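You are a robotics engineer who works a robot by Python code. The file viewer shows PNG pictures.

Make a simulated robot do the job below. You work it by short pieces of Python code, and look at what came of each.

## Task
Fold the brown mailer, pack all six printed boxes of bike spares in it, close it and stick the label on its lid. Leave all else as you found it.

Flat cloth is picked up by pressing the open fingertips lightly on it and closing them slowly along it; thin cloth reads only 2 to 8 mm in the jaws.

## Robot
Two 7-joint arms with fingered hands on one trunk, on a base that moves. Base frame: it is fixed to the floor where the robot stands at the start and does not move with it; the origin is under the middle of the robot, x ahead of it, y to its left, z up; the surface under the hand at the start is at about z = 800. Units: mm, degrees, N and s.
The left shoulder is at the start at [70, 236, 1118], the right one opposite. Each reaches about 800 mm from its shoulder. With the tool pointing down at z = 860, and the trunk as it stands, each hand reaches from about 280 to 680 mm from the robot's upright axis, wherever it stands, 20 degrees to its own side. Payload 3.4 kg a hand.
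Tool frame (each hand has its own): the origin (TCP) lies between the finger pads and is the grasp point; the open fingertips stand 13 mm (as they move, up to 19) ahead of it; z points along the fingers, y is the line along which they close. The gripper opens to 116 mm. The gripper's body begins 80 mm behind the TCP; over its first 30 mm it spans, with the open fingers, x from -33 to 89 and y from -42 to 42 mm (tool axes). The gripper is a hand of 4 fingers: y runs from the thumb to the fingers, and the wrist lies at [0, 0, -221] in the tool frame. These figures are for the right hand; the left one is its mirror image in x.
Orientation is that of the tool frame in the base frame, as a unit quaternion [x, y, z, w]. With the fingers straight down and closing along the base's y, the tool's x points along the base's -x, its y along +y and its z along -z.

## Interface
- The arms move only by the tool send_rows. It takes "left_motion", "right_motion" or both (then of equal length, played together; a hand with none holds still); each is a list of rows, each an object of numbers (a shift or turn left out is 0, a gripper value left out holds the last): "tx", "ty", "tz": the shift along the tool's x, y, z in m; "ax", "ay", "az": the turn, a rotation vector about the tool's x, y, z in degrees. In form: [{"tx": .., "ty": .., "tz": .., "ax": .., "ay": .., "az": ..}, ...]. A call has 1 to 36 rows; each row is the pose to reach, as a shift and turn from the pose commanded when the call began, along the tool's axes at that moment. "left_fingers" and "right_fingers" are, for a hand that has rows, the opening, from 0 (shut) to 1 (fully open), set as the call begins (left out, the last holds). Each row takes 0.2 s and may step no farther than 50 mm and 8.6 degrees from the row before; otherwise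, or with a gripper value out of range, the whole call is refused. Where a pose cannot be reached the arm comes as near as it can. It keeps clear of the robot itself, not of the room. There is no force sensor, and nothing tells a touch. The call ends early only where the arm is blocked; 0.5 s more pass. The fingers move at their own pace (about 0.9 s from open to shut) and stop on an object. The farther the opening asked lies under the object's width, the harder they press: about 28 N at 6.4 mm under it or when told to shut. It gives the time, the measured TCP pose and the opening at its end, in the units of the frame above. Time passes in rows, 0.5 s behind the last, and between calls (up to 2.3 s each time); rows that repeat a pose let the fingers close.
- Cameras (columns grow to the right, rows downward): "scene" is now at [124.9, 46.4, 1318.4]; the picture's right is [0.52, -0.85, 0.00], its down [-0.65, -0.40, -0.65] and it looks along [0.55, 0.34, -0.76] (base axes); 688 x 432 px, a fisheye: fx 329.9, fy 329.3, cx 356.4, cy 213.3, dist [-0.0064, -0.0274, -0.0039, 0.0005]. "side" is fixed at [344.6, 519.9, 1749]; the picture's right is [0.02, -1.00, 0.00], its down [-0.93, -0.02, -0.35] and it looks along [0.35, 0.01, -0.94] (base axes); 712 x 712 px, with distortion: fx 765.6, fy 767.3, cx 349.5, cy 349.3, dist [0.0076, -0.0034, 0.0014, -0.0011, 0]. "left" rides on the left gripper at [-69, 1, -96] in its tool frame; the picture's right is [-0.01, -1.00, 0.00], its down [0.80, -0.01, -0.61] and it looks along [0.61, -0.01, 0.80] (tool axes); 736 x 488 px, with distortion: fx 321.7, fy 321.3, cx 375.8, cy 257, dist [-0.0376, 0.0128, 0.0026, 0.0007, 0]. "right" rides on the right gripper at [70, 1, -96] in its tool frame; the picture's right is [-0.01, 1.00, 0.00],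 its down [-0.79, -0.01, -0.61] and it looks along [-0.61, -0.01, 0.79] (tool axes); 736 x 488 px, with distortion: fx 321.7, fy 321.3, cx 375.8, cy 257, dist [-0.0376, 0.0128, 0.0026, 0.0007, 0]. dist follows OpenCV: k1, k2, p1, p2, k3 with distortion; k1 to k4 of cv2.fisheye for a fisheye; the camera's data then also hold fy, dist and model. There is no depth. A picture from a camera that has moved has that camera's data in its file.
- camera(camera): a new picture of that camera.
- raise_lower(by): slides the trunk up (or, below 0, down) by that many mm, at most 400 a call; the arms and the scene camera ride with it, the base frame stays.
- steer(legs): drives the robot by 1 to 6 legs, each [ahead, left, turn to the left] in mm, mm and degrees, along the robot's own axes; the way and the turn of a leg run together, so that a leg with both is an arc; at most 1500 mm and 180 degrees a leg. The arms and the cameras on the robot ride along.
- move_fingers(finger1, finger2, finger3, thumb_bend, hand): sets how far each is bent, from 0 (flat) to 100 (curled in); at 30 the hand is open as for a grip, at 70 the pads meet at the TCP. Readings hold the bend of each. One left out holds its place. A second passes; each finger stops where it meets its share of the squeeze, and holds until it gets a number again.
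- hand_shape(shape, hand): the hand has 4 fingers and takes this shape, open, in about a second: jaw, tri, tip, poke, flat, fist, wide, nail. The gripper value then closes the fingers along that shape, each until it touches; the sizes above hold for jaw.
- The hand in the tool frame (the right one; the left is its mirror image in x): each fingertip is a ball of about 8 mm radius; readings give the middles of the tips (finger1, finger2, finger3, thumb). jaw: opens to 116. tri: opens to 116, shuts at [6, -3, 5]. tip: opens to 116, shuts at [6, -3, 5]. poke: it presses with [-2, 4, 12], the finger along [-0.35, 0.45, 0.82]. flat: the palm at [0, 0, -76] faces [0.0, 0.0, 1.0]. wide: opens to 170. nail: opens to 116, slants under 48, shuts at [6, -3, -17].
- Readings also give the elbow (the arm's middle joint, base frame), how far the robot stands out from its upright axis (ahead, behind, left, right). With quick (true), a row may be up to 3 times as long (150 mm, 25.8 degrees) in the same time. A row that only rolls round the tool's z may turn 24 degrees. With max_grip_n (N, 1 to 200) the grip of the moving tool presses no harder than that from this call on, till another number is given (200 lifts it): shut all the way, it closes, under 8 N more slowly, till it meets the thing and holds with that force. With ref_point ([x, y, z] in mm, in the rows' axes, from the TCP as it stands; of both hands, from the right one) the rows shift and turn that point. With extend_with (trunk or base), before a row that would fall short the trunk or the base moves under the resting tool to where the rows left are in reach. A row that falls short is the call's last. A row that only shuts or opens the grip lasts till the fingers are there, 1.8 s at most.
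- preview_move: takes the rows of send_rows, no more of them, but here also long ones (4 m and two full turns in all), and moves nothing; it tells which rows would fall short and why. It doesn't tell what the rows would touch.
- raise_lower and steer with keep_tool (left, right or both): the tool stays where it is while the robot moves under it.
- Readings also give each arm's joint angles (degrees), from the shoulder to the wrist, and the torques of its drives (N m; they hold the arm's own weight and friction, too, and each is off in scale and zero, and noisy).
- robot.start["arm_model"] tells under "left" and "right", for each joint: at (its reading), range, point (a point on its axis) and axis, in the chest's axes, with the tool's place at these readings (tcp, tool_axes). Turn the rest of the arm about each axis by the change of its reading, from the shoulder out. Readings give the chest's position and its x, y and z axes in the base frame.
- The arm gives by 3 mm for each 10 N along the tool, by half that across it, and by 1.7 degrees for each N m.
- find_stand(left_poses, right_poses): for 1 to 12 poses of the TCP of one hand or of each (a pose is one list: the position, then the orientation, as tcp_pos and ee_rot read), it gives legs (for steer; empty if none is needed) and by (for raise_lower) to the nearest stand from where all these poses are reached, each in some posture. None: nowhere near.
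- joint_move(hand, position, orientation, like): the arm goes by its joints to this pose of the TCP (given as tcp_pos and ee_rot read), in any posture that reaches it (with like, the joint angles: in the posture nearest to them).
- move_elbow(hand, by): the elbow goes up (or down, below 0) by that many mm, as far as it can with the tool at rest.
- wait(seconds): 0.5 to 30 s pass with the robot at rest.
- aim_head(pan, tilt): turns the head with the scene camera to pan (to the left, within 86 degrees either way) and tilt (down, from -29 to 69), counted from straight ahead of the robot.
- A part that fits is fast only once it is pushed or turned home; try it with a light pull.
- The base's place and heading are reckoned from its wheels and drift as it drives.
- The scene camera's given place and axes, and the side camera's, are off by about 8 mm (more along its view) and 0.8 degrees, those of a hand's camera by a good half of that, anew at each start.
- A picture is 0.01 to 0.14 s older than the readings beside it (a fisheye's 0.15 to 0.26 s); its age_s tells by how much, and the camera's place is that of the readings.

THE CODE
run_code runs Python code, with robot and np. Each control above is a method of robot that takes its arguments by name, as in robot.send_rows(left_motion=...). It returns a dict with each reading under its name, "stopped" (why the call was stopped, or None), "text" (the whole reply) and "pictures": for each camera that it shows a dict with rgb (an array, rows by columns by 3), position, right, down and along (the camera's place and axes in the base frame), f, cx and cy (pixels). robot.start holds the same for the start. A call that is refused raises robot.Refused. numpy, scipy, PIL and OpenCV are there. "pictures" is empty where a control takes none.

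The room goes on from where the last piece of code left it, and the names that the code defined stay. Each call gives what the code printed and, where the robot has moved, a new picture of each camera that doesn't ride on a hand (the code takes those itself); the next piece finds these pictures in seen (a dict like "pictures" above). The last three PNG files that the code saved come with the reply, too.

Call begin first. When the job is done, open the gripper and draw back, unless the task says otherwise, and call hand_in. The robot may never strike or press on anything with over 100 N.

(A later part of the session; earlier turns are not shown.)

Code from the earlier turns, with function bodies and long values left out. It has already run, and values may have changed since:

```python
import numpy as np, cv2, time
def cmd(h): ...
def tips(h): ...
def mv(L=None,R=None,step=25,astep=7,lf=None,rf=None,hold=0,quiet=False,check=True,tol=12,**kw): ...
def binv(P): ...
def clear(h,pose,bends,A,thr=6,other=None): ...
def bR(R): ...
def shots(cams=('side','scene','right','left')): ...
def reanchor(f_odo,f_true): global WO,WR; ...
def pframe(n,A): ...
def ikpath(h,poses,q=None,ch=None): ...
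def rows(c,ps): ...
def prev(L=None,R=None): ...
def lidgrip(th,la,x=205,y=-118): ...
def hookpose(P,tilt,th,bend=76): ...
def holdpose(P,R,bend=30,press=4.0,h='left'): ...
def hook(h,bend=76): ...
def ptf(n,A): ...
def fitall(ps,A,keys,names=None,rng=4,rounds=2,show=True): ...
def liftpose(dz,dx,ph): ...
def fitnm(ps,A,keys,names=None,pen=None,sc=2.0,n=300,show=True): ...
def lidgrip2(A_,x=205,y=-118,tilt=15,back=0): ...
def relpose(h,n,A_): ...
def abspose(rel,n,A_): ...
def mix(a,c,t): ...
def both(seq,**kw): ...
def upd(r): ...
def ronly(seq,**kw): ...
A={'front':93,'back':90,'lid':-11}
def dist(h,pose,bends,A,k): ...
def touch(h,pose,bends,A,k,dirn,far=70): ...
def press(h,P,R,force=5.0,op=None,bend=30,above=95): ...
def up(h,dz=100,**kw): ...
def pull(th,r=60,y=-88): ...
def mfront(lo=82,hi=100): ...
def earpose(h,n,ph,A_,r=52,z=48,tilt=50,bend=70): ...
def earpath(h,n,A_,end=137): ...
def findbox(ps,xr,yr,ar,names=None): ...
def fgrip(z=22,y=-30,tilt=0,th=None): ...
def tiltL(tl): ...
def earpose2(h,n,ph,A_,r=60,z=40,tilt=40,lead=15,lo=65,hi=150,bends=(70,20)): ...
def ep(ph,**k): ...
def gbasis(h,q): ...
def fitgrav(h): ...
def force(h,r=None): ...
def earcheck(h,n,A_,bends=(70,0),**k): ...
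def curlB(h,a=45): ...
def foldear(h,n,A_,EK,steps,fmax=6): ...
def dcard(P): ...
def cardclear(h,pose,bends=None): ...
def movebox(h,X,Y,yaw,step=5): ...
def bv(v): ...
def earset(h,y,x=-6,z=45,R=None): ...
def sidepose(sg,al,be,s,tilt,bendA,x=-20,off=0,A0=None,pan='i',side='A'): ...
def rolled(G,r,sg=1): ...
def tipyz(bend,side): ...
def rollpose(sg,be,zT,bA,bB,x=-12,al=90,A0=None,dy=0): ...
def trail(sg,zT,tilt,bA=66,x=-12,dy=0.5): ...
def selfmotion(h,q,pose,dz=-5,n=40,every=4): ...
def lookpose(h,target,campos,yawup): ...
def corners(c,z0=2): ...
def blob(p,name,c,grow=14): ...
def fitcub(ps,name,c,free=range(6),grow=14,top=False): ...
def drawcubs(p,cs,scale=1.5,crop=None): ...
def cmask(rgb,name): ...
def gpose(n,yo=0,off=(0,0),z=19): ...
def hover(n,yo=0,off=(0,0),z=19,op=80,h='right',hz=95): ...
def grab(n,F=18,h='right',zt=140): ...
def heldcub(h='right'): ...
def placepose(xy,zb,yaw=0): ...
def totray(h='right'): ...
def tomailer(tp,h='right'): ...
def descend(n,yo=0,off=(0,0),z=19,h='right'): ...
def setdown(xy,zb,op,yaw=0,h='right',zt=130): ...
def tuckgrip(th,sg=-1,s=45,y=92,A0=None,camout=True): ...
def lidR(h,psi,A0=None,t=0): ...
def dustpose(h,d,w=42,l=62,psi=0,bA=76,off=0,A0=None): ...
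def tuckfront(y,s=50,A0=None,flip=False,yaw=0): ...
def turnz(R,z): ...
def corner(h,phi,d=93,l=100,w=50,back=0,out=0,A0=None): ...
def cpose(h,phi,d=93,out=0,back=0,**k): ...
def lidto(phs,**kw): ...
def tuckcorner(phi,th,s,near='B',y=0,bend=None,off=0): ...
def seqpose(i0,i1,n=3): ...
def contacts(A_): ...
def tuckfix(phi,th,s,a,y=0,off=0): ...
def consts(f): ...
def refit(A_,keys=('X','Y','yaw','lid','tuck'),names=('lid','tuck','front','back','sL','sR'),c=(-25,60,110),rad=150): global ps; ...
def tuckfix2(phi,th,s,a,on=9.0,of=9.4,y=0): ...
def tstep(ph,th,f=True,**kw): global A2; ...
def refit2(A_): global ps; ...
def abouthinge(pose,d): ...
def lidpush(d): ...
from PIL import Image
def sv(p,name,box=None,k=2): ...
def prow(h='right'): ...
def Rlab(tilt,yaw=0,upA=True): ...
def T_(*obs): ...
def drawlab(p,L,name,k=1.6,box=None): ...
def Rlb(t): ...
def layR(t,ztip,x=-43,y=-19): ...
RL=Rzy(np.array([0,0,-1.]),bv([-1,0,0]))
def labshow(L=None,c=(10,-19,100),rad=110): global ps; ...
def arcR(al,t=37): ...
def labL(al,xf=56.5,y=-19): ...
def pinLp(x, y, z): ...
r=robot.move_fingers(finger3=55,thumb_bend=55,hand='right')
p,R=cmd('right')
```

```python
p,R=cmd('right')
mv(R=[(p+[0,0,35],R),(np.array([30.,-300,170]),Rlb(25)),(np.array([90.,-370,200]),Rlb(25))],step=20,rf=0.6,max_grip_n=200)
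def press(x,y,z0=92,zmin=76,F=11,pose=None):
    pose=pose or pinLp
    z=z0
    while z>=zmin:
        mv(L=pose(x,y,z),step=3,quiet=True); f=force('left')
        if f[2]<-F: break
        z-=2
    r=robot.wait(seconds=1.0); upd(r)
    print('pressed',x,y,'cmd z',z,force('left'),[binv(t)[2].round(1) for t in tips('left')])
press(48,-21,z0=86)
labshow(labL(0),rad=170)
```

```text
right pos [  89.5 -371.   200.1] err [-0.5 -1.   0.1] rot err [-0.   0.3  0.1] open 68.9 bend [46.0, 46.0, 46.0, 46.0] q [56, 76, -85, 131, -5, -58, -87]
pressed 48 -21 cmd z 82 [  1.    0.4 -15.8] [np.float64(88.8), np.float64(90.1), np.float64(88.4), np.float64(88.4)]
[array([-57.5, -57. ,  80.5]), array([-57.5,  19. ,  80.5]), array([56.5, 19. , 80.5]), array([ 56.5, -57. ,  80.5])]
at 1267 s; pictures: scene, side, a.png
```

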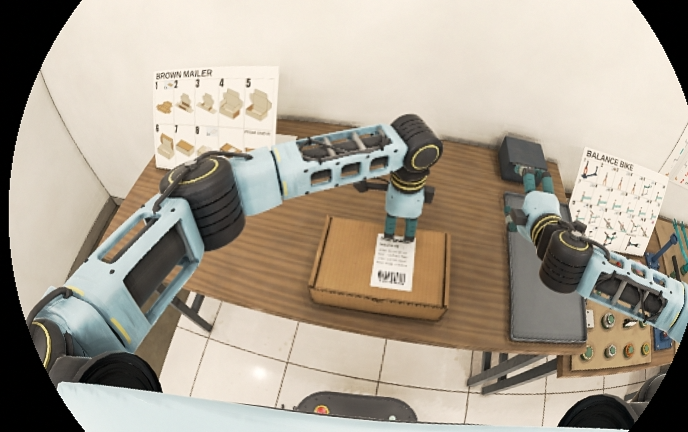

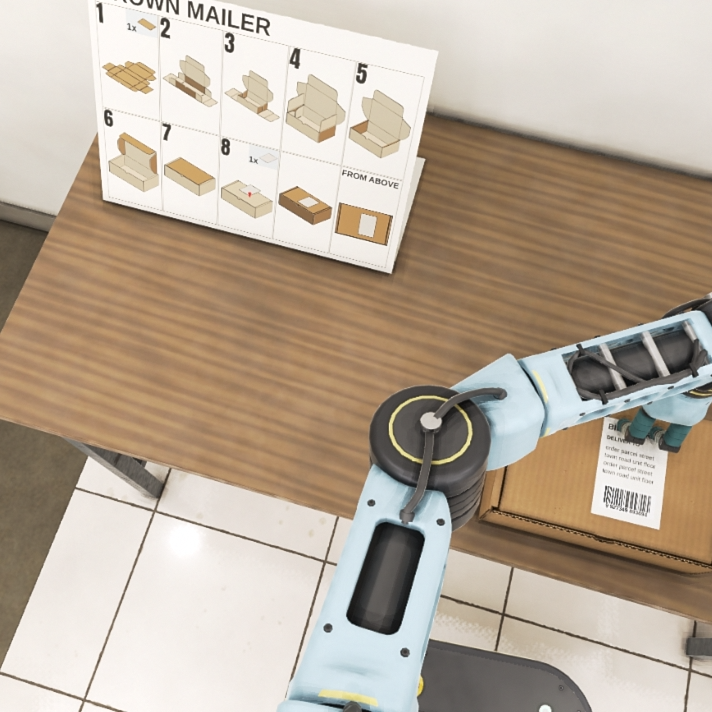

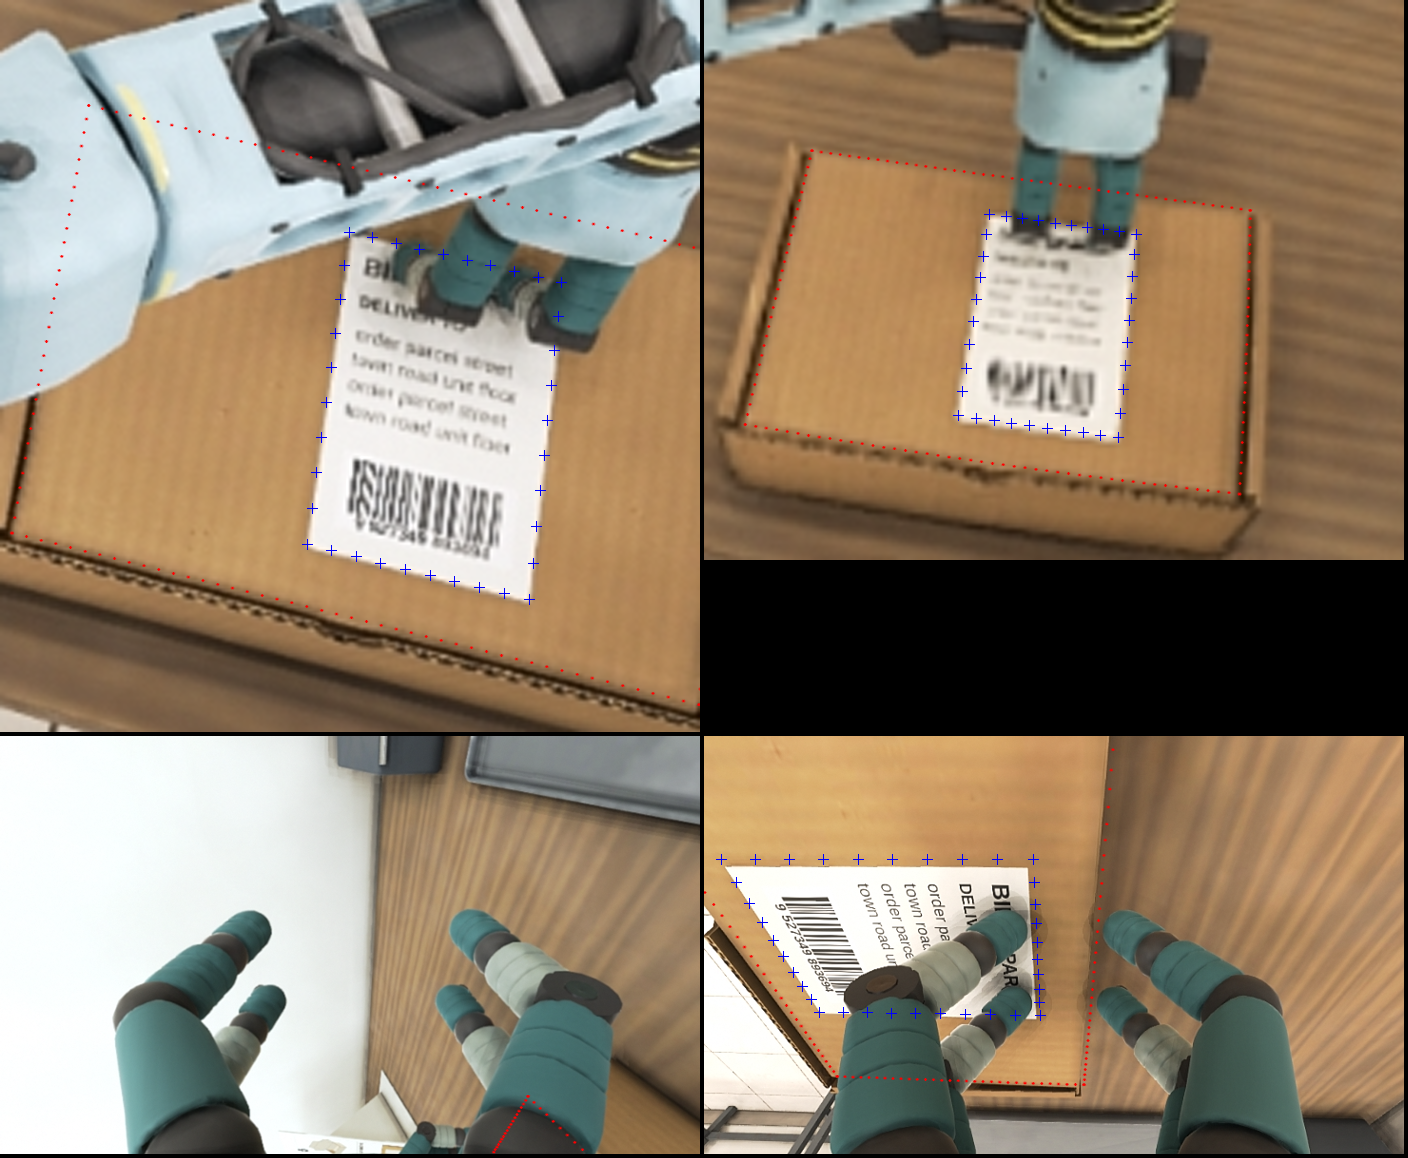

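```python
cur=(48,-21)
for x,y in ((-22,-20),(-49,-9),(-49,-31),(5,-31),(5,-9)):
    mv(L=[pinLp(cur[0],cur[1],100),pinLp(x,y,100),pinLp(x,y,90)],step=12,quiet=True)
    press(x,y,z0=87,F=9); cur=(x,y)
mv(L=pinLp(cur[0],cur[1],140),step=12)
ps=shots(); A3=dict(A); fitnm(ps,A3,['X','Y','yaw','lid'],names=['lid','front','back','sL','sR'])
labshow(labL(0),rad=170)
```

```text
pressed -22 -20 cmd z 83 [ -0.9  -1.4 -10.5] [np.float64(89.0), np.float64(88.2), np.float64(88.6), np.float64(90.2)]
pressed -49 -9 cmd z 81 [ -0.1  -2.1 -13.5] [np.float64(87.8), np.float64(86.8), np.float64(89.5), np.float64(87.9)]
pressed -49 -31 cmd z 83 [ -2.4  -1.9 -11.4] [np.float64(87.9), np.float64(87.0), np.float64(88.4), np.float64(87.7)]
pressed 5 -31 cmd z 83 [  0.1  -2.3 -14.2] [np.float64(88.1), np.float64(87.1), np.float64(88.1), np.float64(88.9)]
pressed 5 -9 cmd z 83 [ -0.4  -1.6 -11.6] [np.float64(88.3), np.float64(87.4), np.float64(88.5), np.float64(88.1)]
left pos [  -8.1 -138.2  144.9] err [ 0.2 -1.2 -0.1] rot err [0.  0.  0.2] open 28.7 bend [60.0, 60.0, 60.0, 60.0] q [73, 9, -82, 84, 72, -92, -110]
{'X': -36.2, 'Y': -129.4, 'yaw': 2.6, 'lid': 90.3} score 149.4
[array([-57.5, -57. ,  80.5]), array([-57.5,  19. ,  80.5]), array([56.5, 19. , 80.5]), array([ 56.5, -57. ,  80.5])]
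at 1292 s; pictures: scene, side, a.png
```

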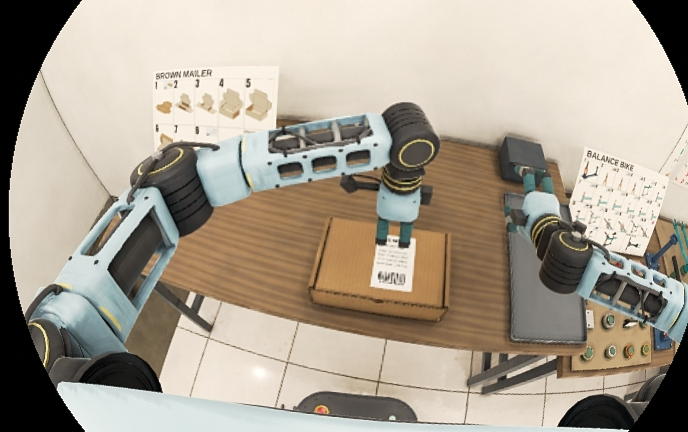

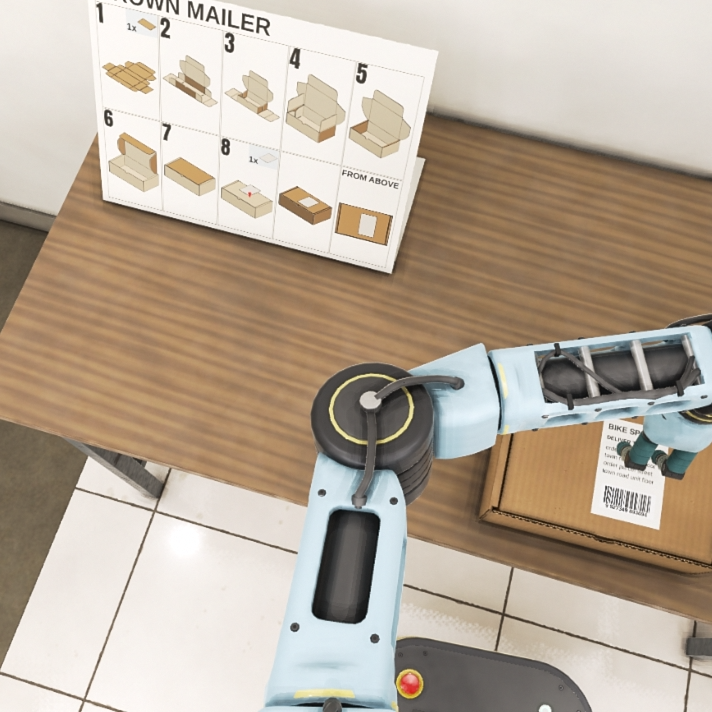

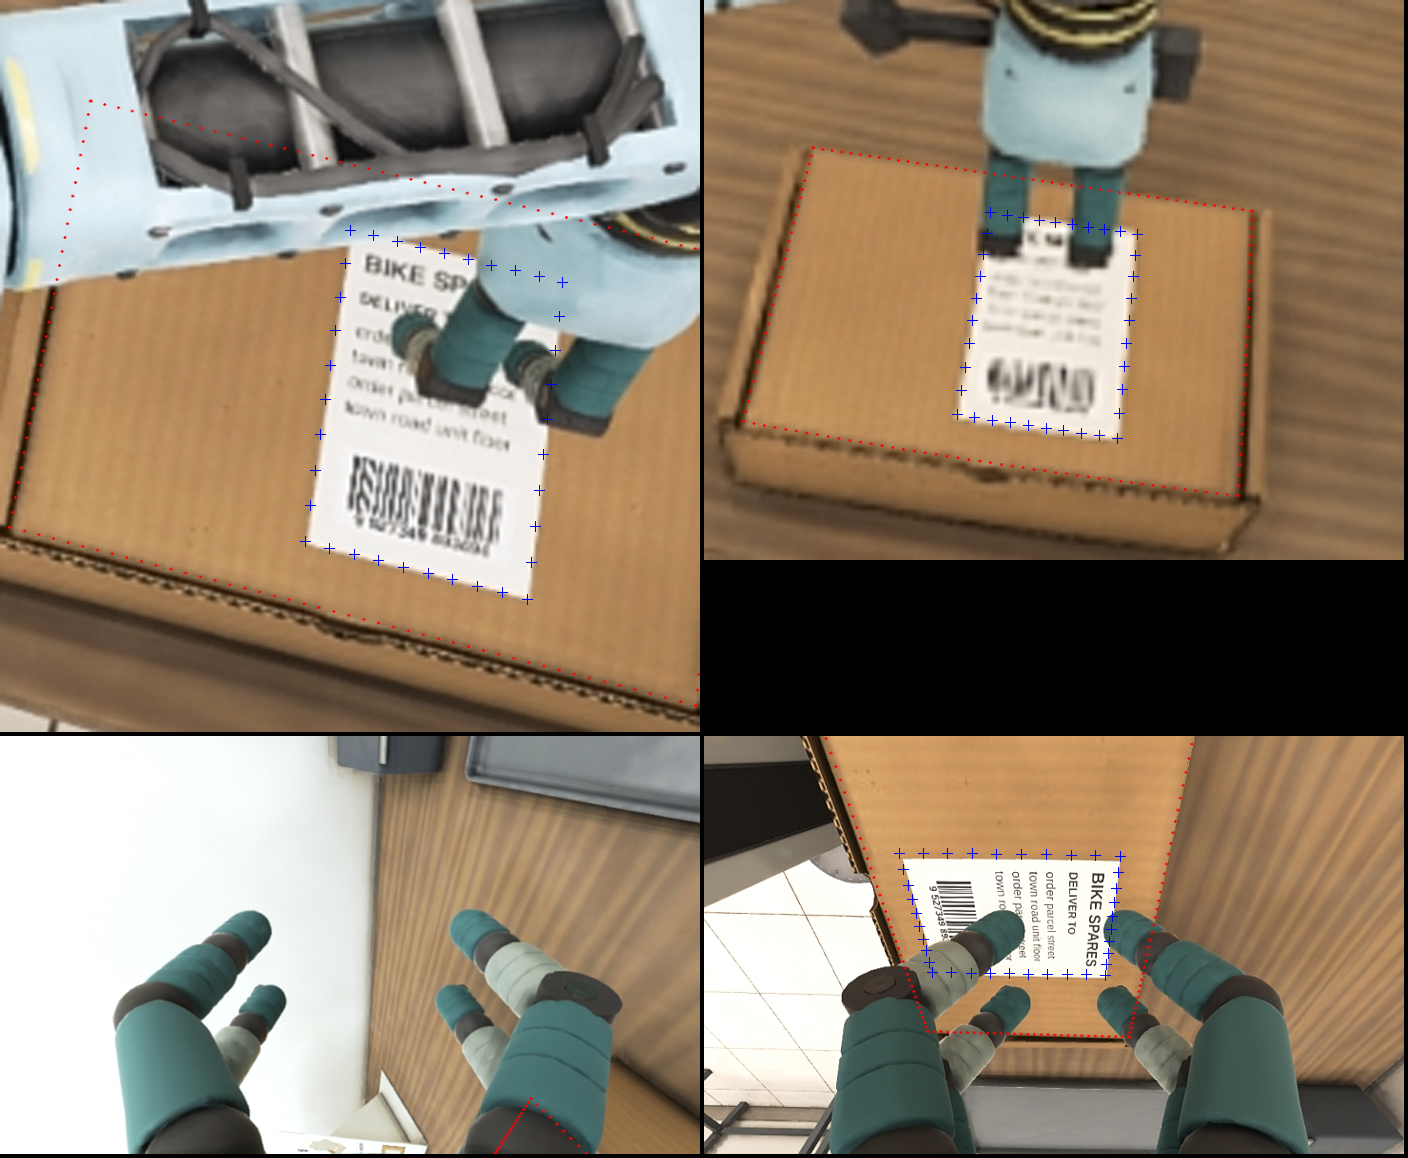

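```python
hp=pinLp(5,-9,140)
before=shots()
mv(L=pinLp(-27,-20,100),step=12); mv(L=pinLp(-27,-20,87),step=4); print(force('left'))
mv(L=pinLp(-17,-20,87),step=2); print(force('left'),binv(tips('left')[:2].mean(0)))
mv(L=[pinLp(-17,-20,100),hp],step=8,hold=2)
after=shots()
import cv2
def crop(p,box,k):
    im=np.asarray(p['rgb'],np.uint8)[box[1]:box[3],box[0]:box[2]]
    return cv2.resize(im,None,fx=k,fy=k,interpolation=cv2.INTER_CUBIC)
a_=crop(before[0],(560,400,712,580),4); b_=crop(after[0],(560,400,712,580),4)
c_=crop(before[3],(130,0,560,360),608/430); d_=crop(after[3],(130,0,560,360),608/430)
Image.fromarray(np.vstack([np.hstack([a_,b_]),np.hstack([c_,d_])])).save('cmp.png')
```

```text
left pos [ -41.  -149.5  107.2] err [-0.7 -0.2  2.2] rot err [0.  0.  0.2] open 28.7 bend [60.0, 60.0, 60.0, 60.0] q [69, 10, -87, 88, 70, -88, -105]
left pos [ -41.  -148.4   93.9] err [-0.7  1.   1.9] rot err [0.  0.  0.2] open 28.7 bend [60.0, 60.0, 60.0, 60.0] q [68, 9, -88, 87, 68, -87, -106]
[-0.  -0.9 -3.7]
left pos [ -30.7 -147.9   93.5] err [-0.4  1.   1.5] rot err [0.  0.  0.2] open 29.9 bend [60.0, 60.0, 60.0, 60.0] q [68, 9, -88, 84, 69, -87, -107]
[ 0.8 -0.4 -1.2] [-17.96 -19.03  88.45]
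left pos [  -8.6 -137.   145.2] err [ 0.3 -0.1  0.2] rot err [0.  0.  0.2] open 27.9 bend [60.0, 60.0, 60.0, 61.0] q [73, 10, -83, 83, 73, -92, -110]
at 1298 s; pictures: scene, side, cmp.png
```

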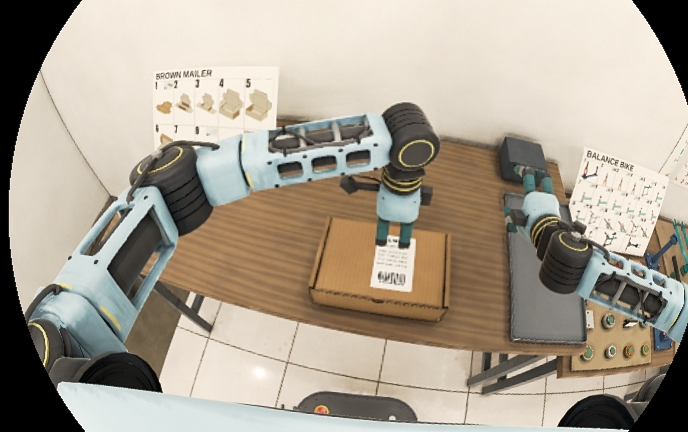

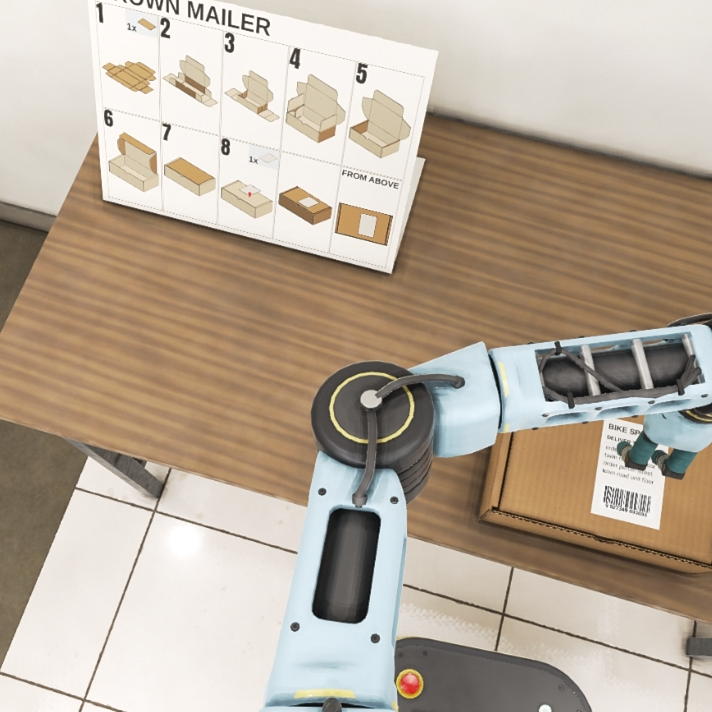

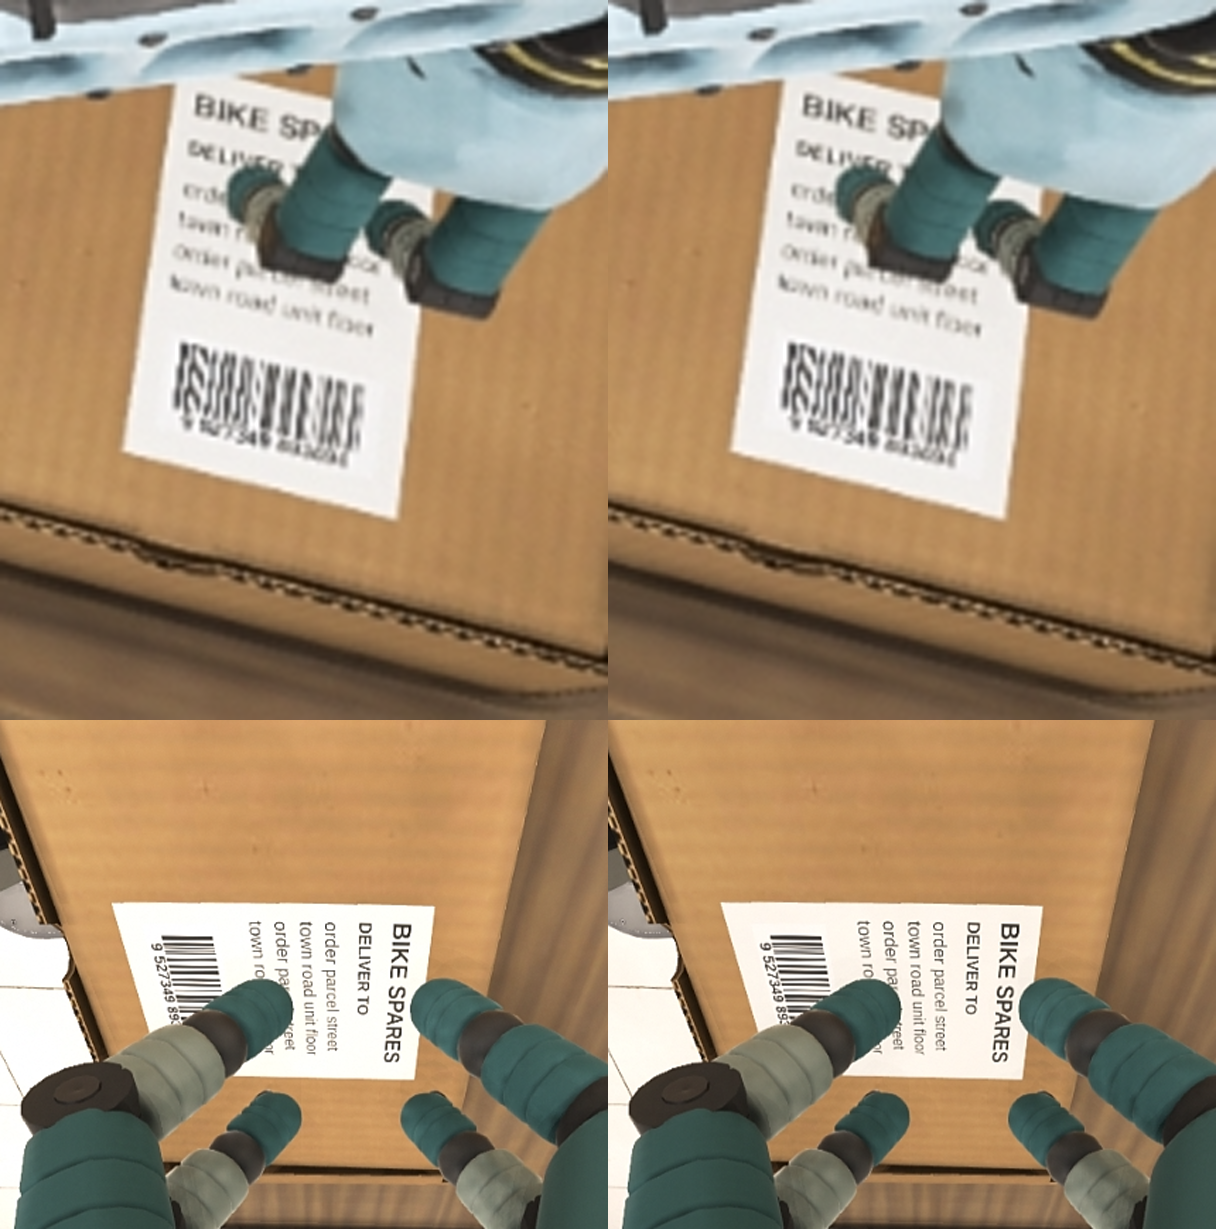

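```python
mv(L=pinLp(-27,-20,100),step=12,quiet=True); mv(L=pinLp(-27,-20,84.5),step=4); print(force('left'))
mv(L=pinLp(-15,-20,84.5),step=2); print(force('left'),binv(tips('left')[:2].mean(0)))
mv(L=[pinLp(-15,-20,100),hp],step=8,hold=2)
after=shots()
a_=crop(before[0],(560,400,712,580),4); b_=crop(after[0],(560,400,712,580),4)
c_=crop(before[3],(130,0,560,360),608/430); d_=crop(after[3],(130,0,560,360),608/430)
Image.fromarray(np.vstack([np.hstack([a_,b_]),np.hstack([c_,d_])])).save('cmp.png')
```

```text
left pos [ -40.3 -149.9   94.1] err [ 0.  -0.6  4.6] rot err [ 0.1 -0.3  0. ] open 28.7 bend [60.0, 60.0, 60.0, 60.0] q [68, 9, -87, 86, 68, -88, -106]
[-1.7 -1.8 -8.8]
left pos [ -30.8 -150.4   93.5] err [-2.5 -1.6  4. ] rot err [-0.  -0.3  0. ] open 27.3 bend [60.0, 60.0, 60.0, 61.0] q [68, 8, -87, 84, 68, -87, -108]
[ 3.7 -0.4 -8.9] [-18.18 -21.49  88.35]
left pos [  -7.9 -137.3  145.7] err [ 1.  -0.4  0.7] rot err [0. 0. 0.] open 29.2 bend [60.0, 60.0, 60.0, 60.0] q [74, 10, -84, 84, 74, -92, -110]
at 1305 s; pictures: scene, side, cmp.png
```

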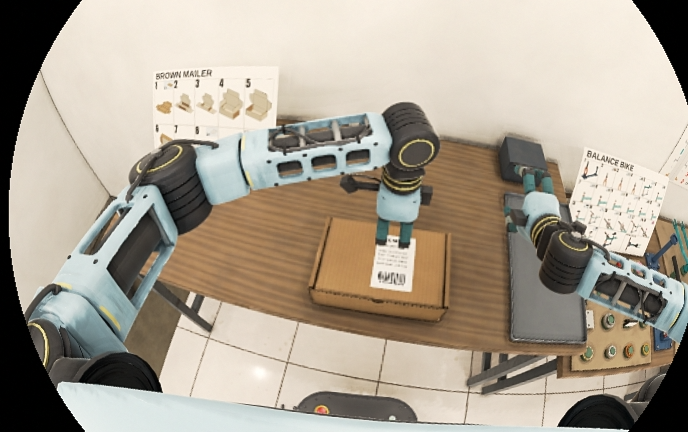

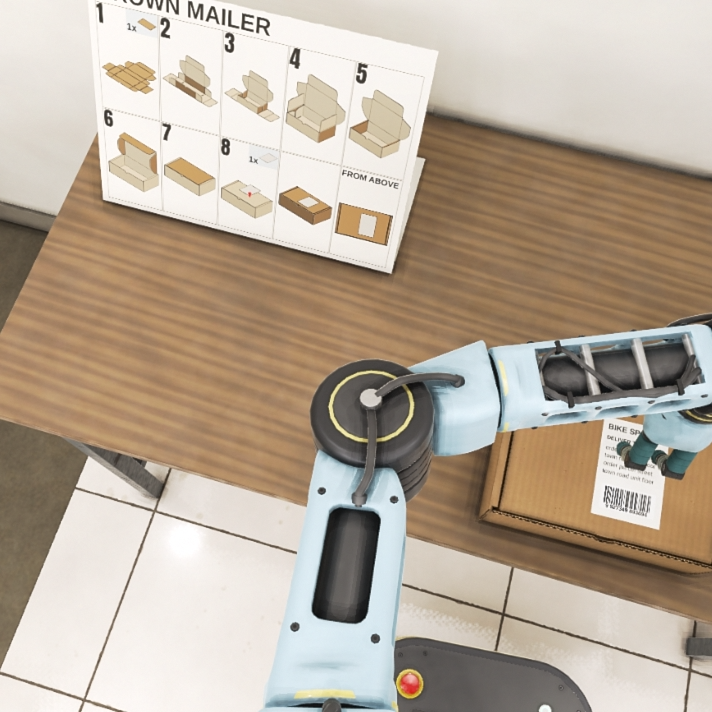

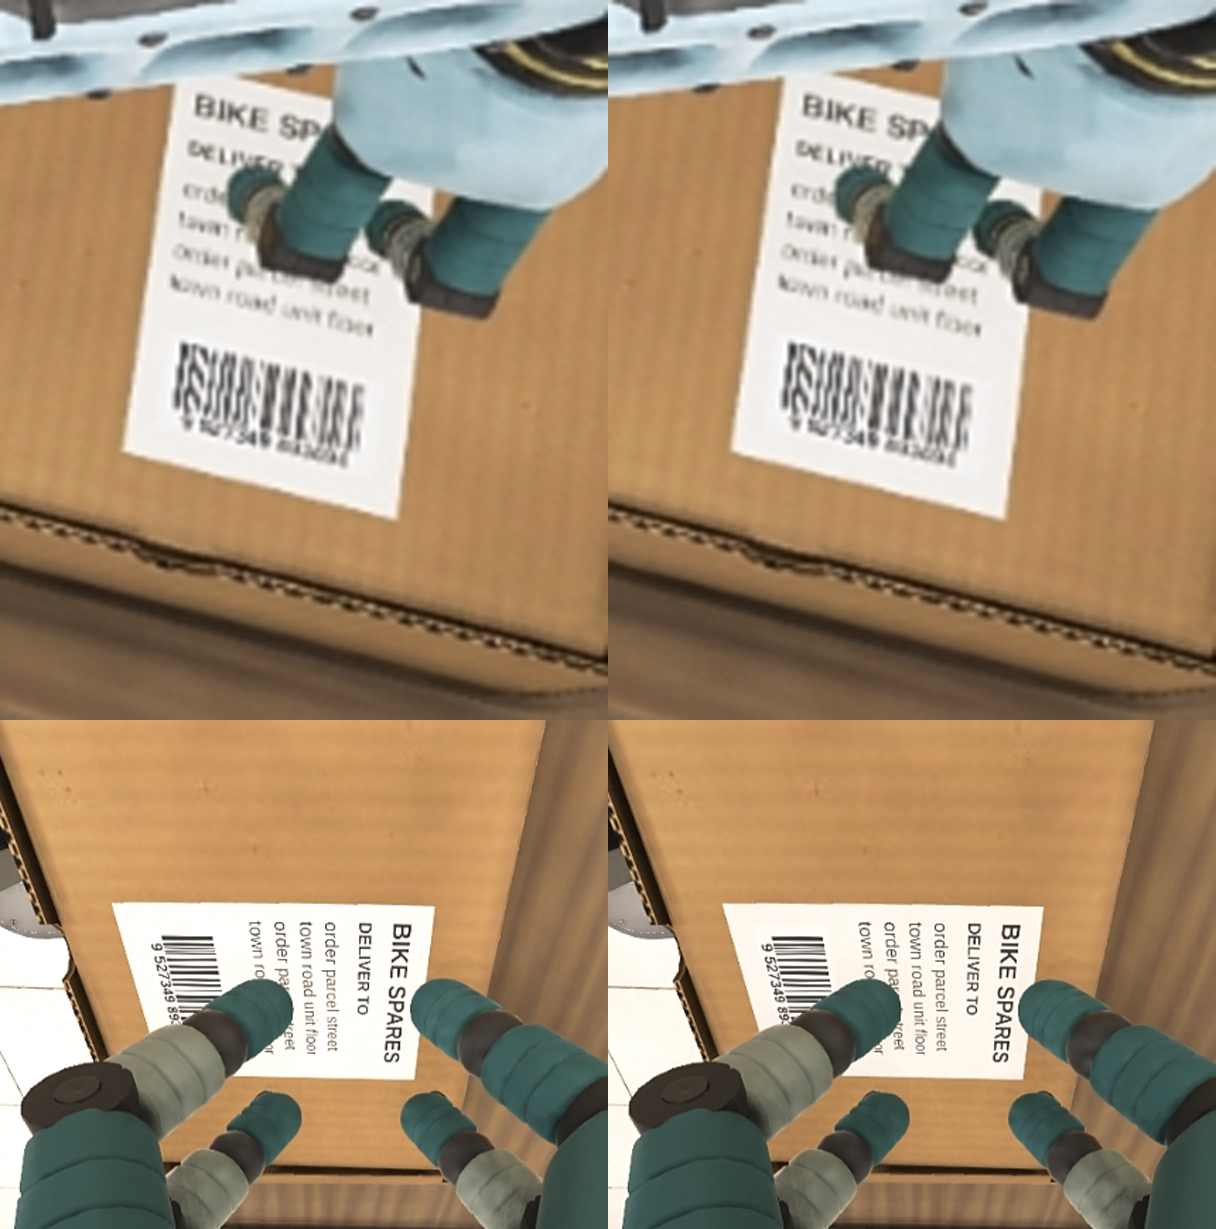

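```python
lp=[(pinLp(5,-9,190)[0],RL),(np.array([-60.,90,230]),RL)]
print([cardclear('left',x,(30,30))[0] for x in lp]); ikpath('left',lp)
mv(L=lp,lf=1.0,max_grip_n=200)
p,R=cmd('right')
mv(R=(np.array([70.,-400,240]),R),rf=1.0,hold=4)
ps=shots(); A3=dict(A); fitnm(ps,A3,['X','Y','yaw','lid'],names=['lid','front','back','sL','sR'])
s0=ps[0]
upd(robot.wait(seconds=25))
ps=shots(); fitnm(ps,A3,['X','Y','yaw','lid'],names=['lid','front','back','sL','sR'])
st=robot.start['pictures']
Image.fromarray(np.hstack([np.asarray(st['side']['rgb'],np.uint8),np.asarray(ps[0]['rgb'],np.uint8)])).save('cmp.png')
Image.fromarray(np.vstack([np.hstack([np.asarray(ps[2]['rgb'],np.uint8),np.asarray(ps[3]['rgb'],np.uint8)]),np.hstack([crop(s0,(467,355,712,600),3)[:, :735],crop(ps[0],(467,355,712,600),3)[:, :735],np.zeros((735,2,3),np.uint8)])])).save('fin.png')
sv(ps[1],'sc.png',box=(270,110,688,390),k=3)
```

```text
[329, 220]
   q [84, 11, -87, 85, 84, -91, -109] m 24 err 0.0 0.0 elbow [-150.  133.  415.] wrist [  -9. -137.  416.]
   q [93, 57, -92, 115, 92, -90, -125] m 25 err 0.0 0.0 elbow [-269.  312.  452.] wrist [-60.  90. 451.]
left pos [-59.7  90.8 231.8] err [0.3 0.8 1.8] rot err [-0.3  0.   0.1] open 114.6 bend [30.0, 30.0, 30.0, 31.0] q [76, 55, -71, 116, 86, -100, -124]
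right pos [  69.6 -400.9  240. ] err [-0.4 -0.9 -0. ] rot err [-0.1  0.2 -0. ] open 115.7 bend [30.0, 30.0, 30.0, 30.0] q [58, 88, -82, 139, 1, -54, -90]
{'X': -36.8, 'Y': -129.6, 'yaw': 2.5, 'lid': 91.5} score 203.7
{'X': -36.7, 'Y': -129.6, 'yaw': 2.5, 'lid': 91.5} score 203.4
at 1335 s; pictures: scene, side, cmp.png, fin.png, sc.png
```

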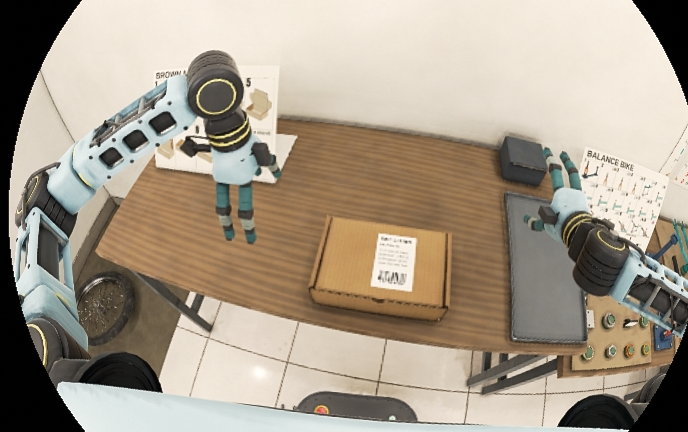

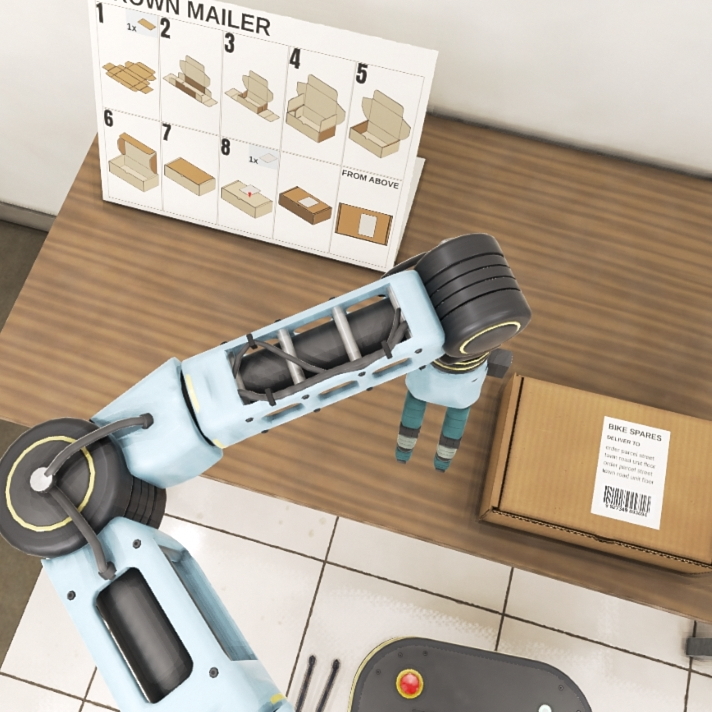

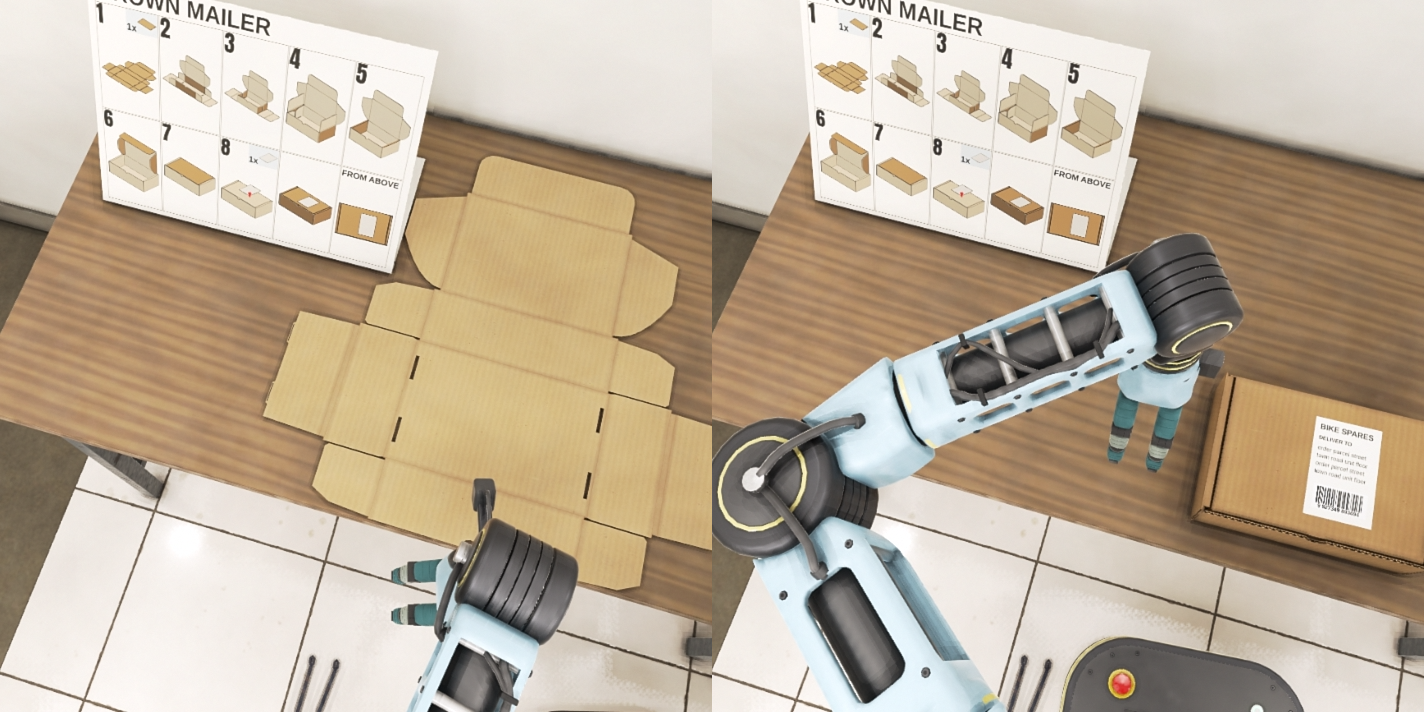

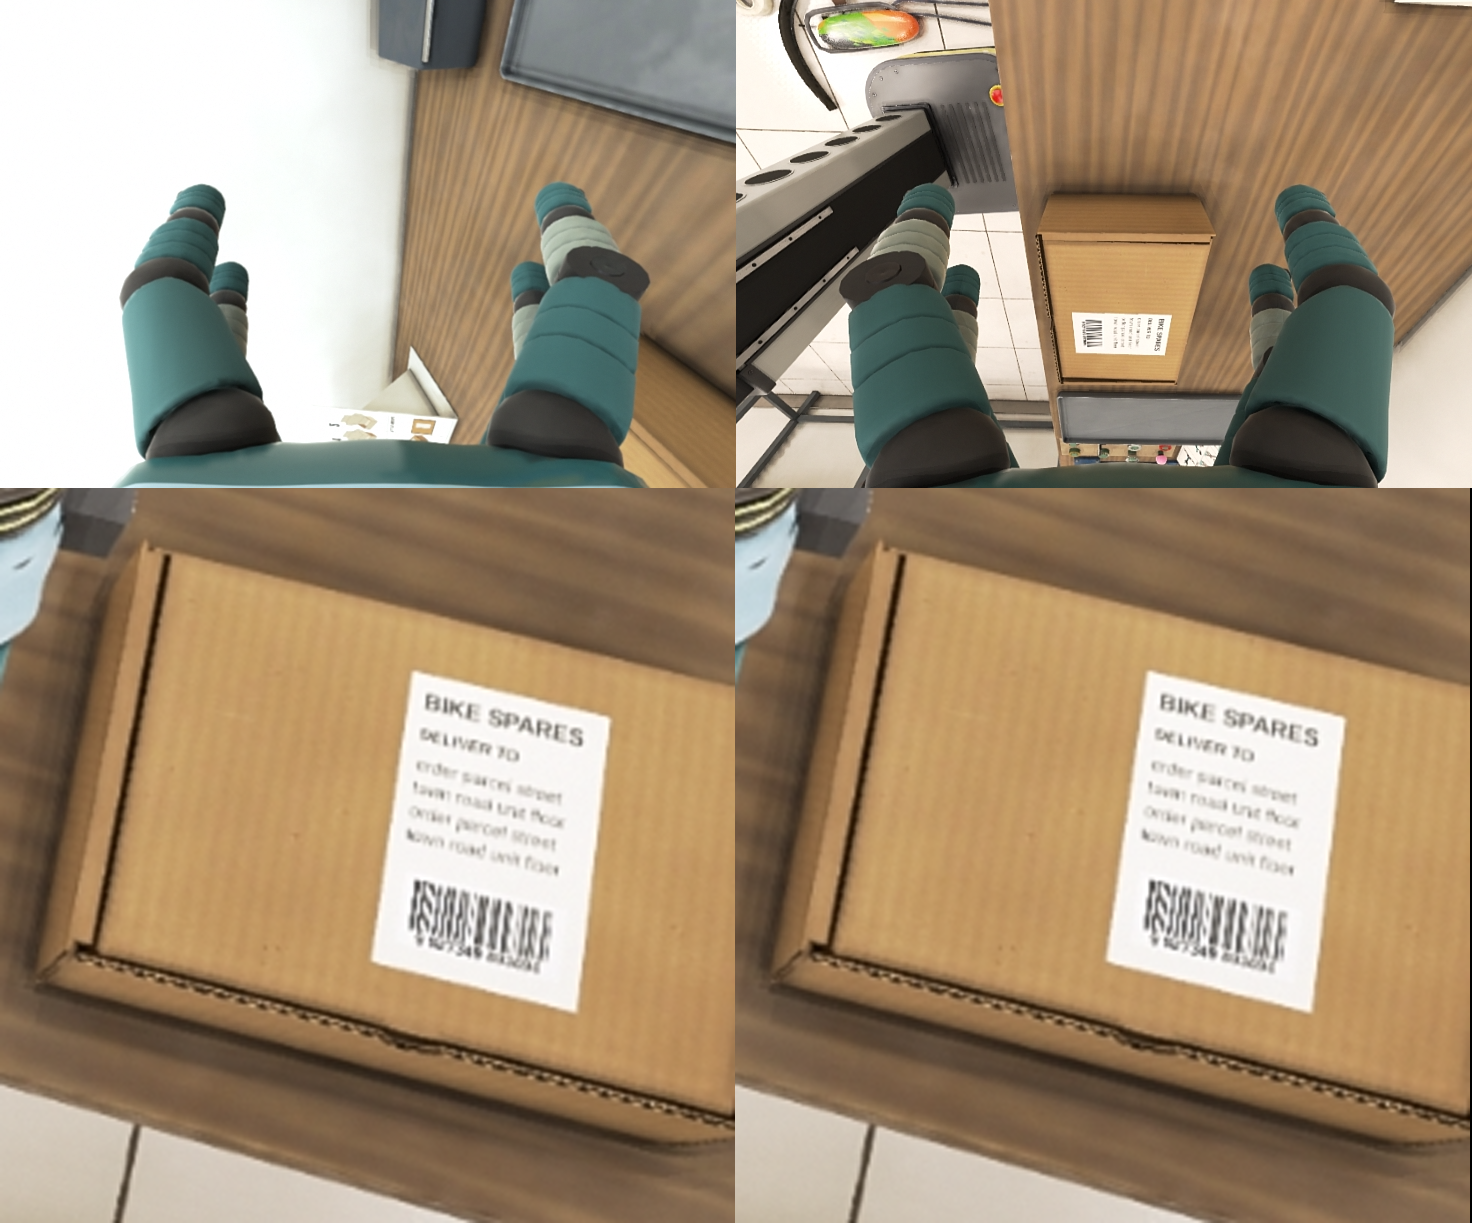

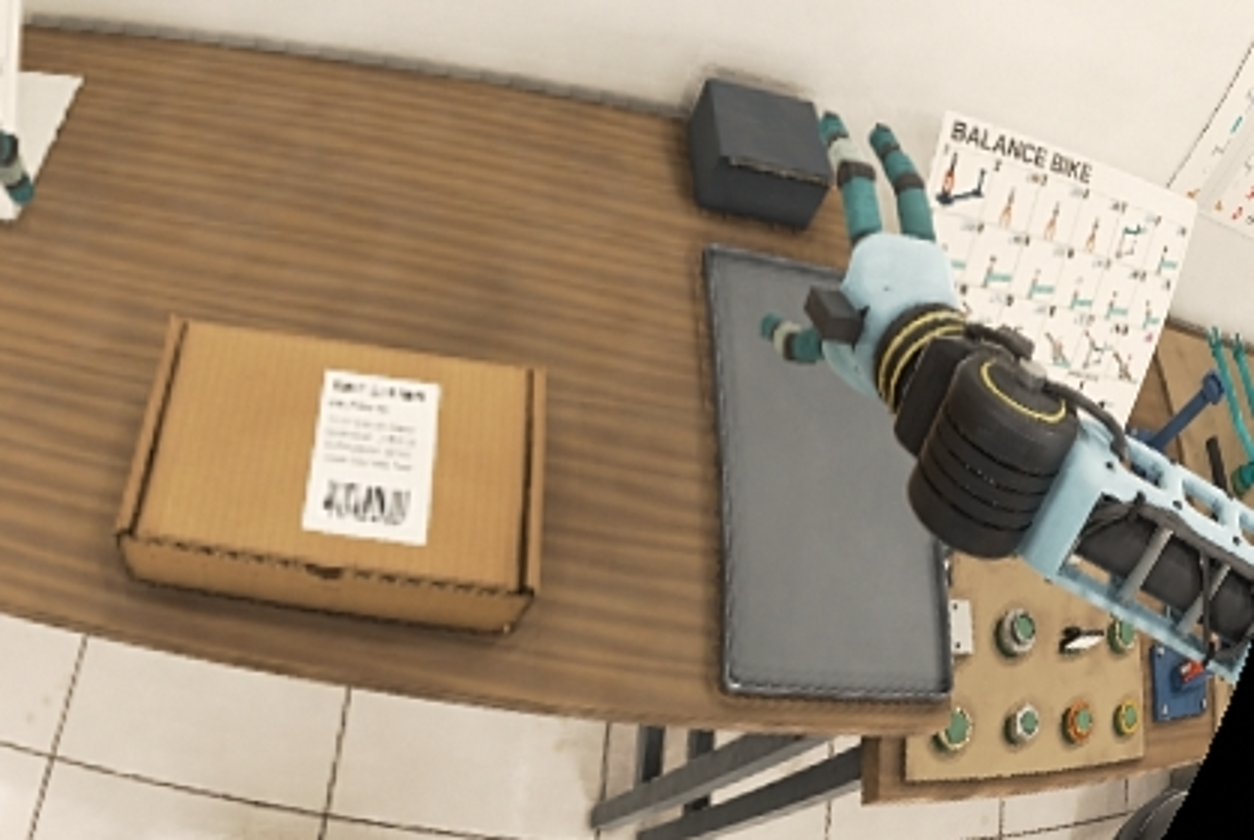

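Request:
hand_in()

```text
Handed in.
```

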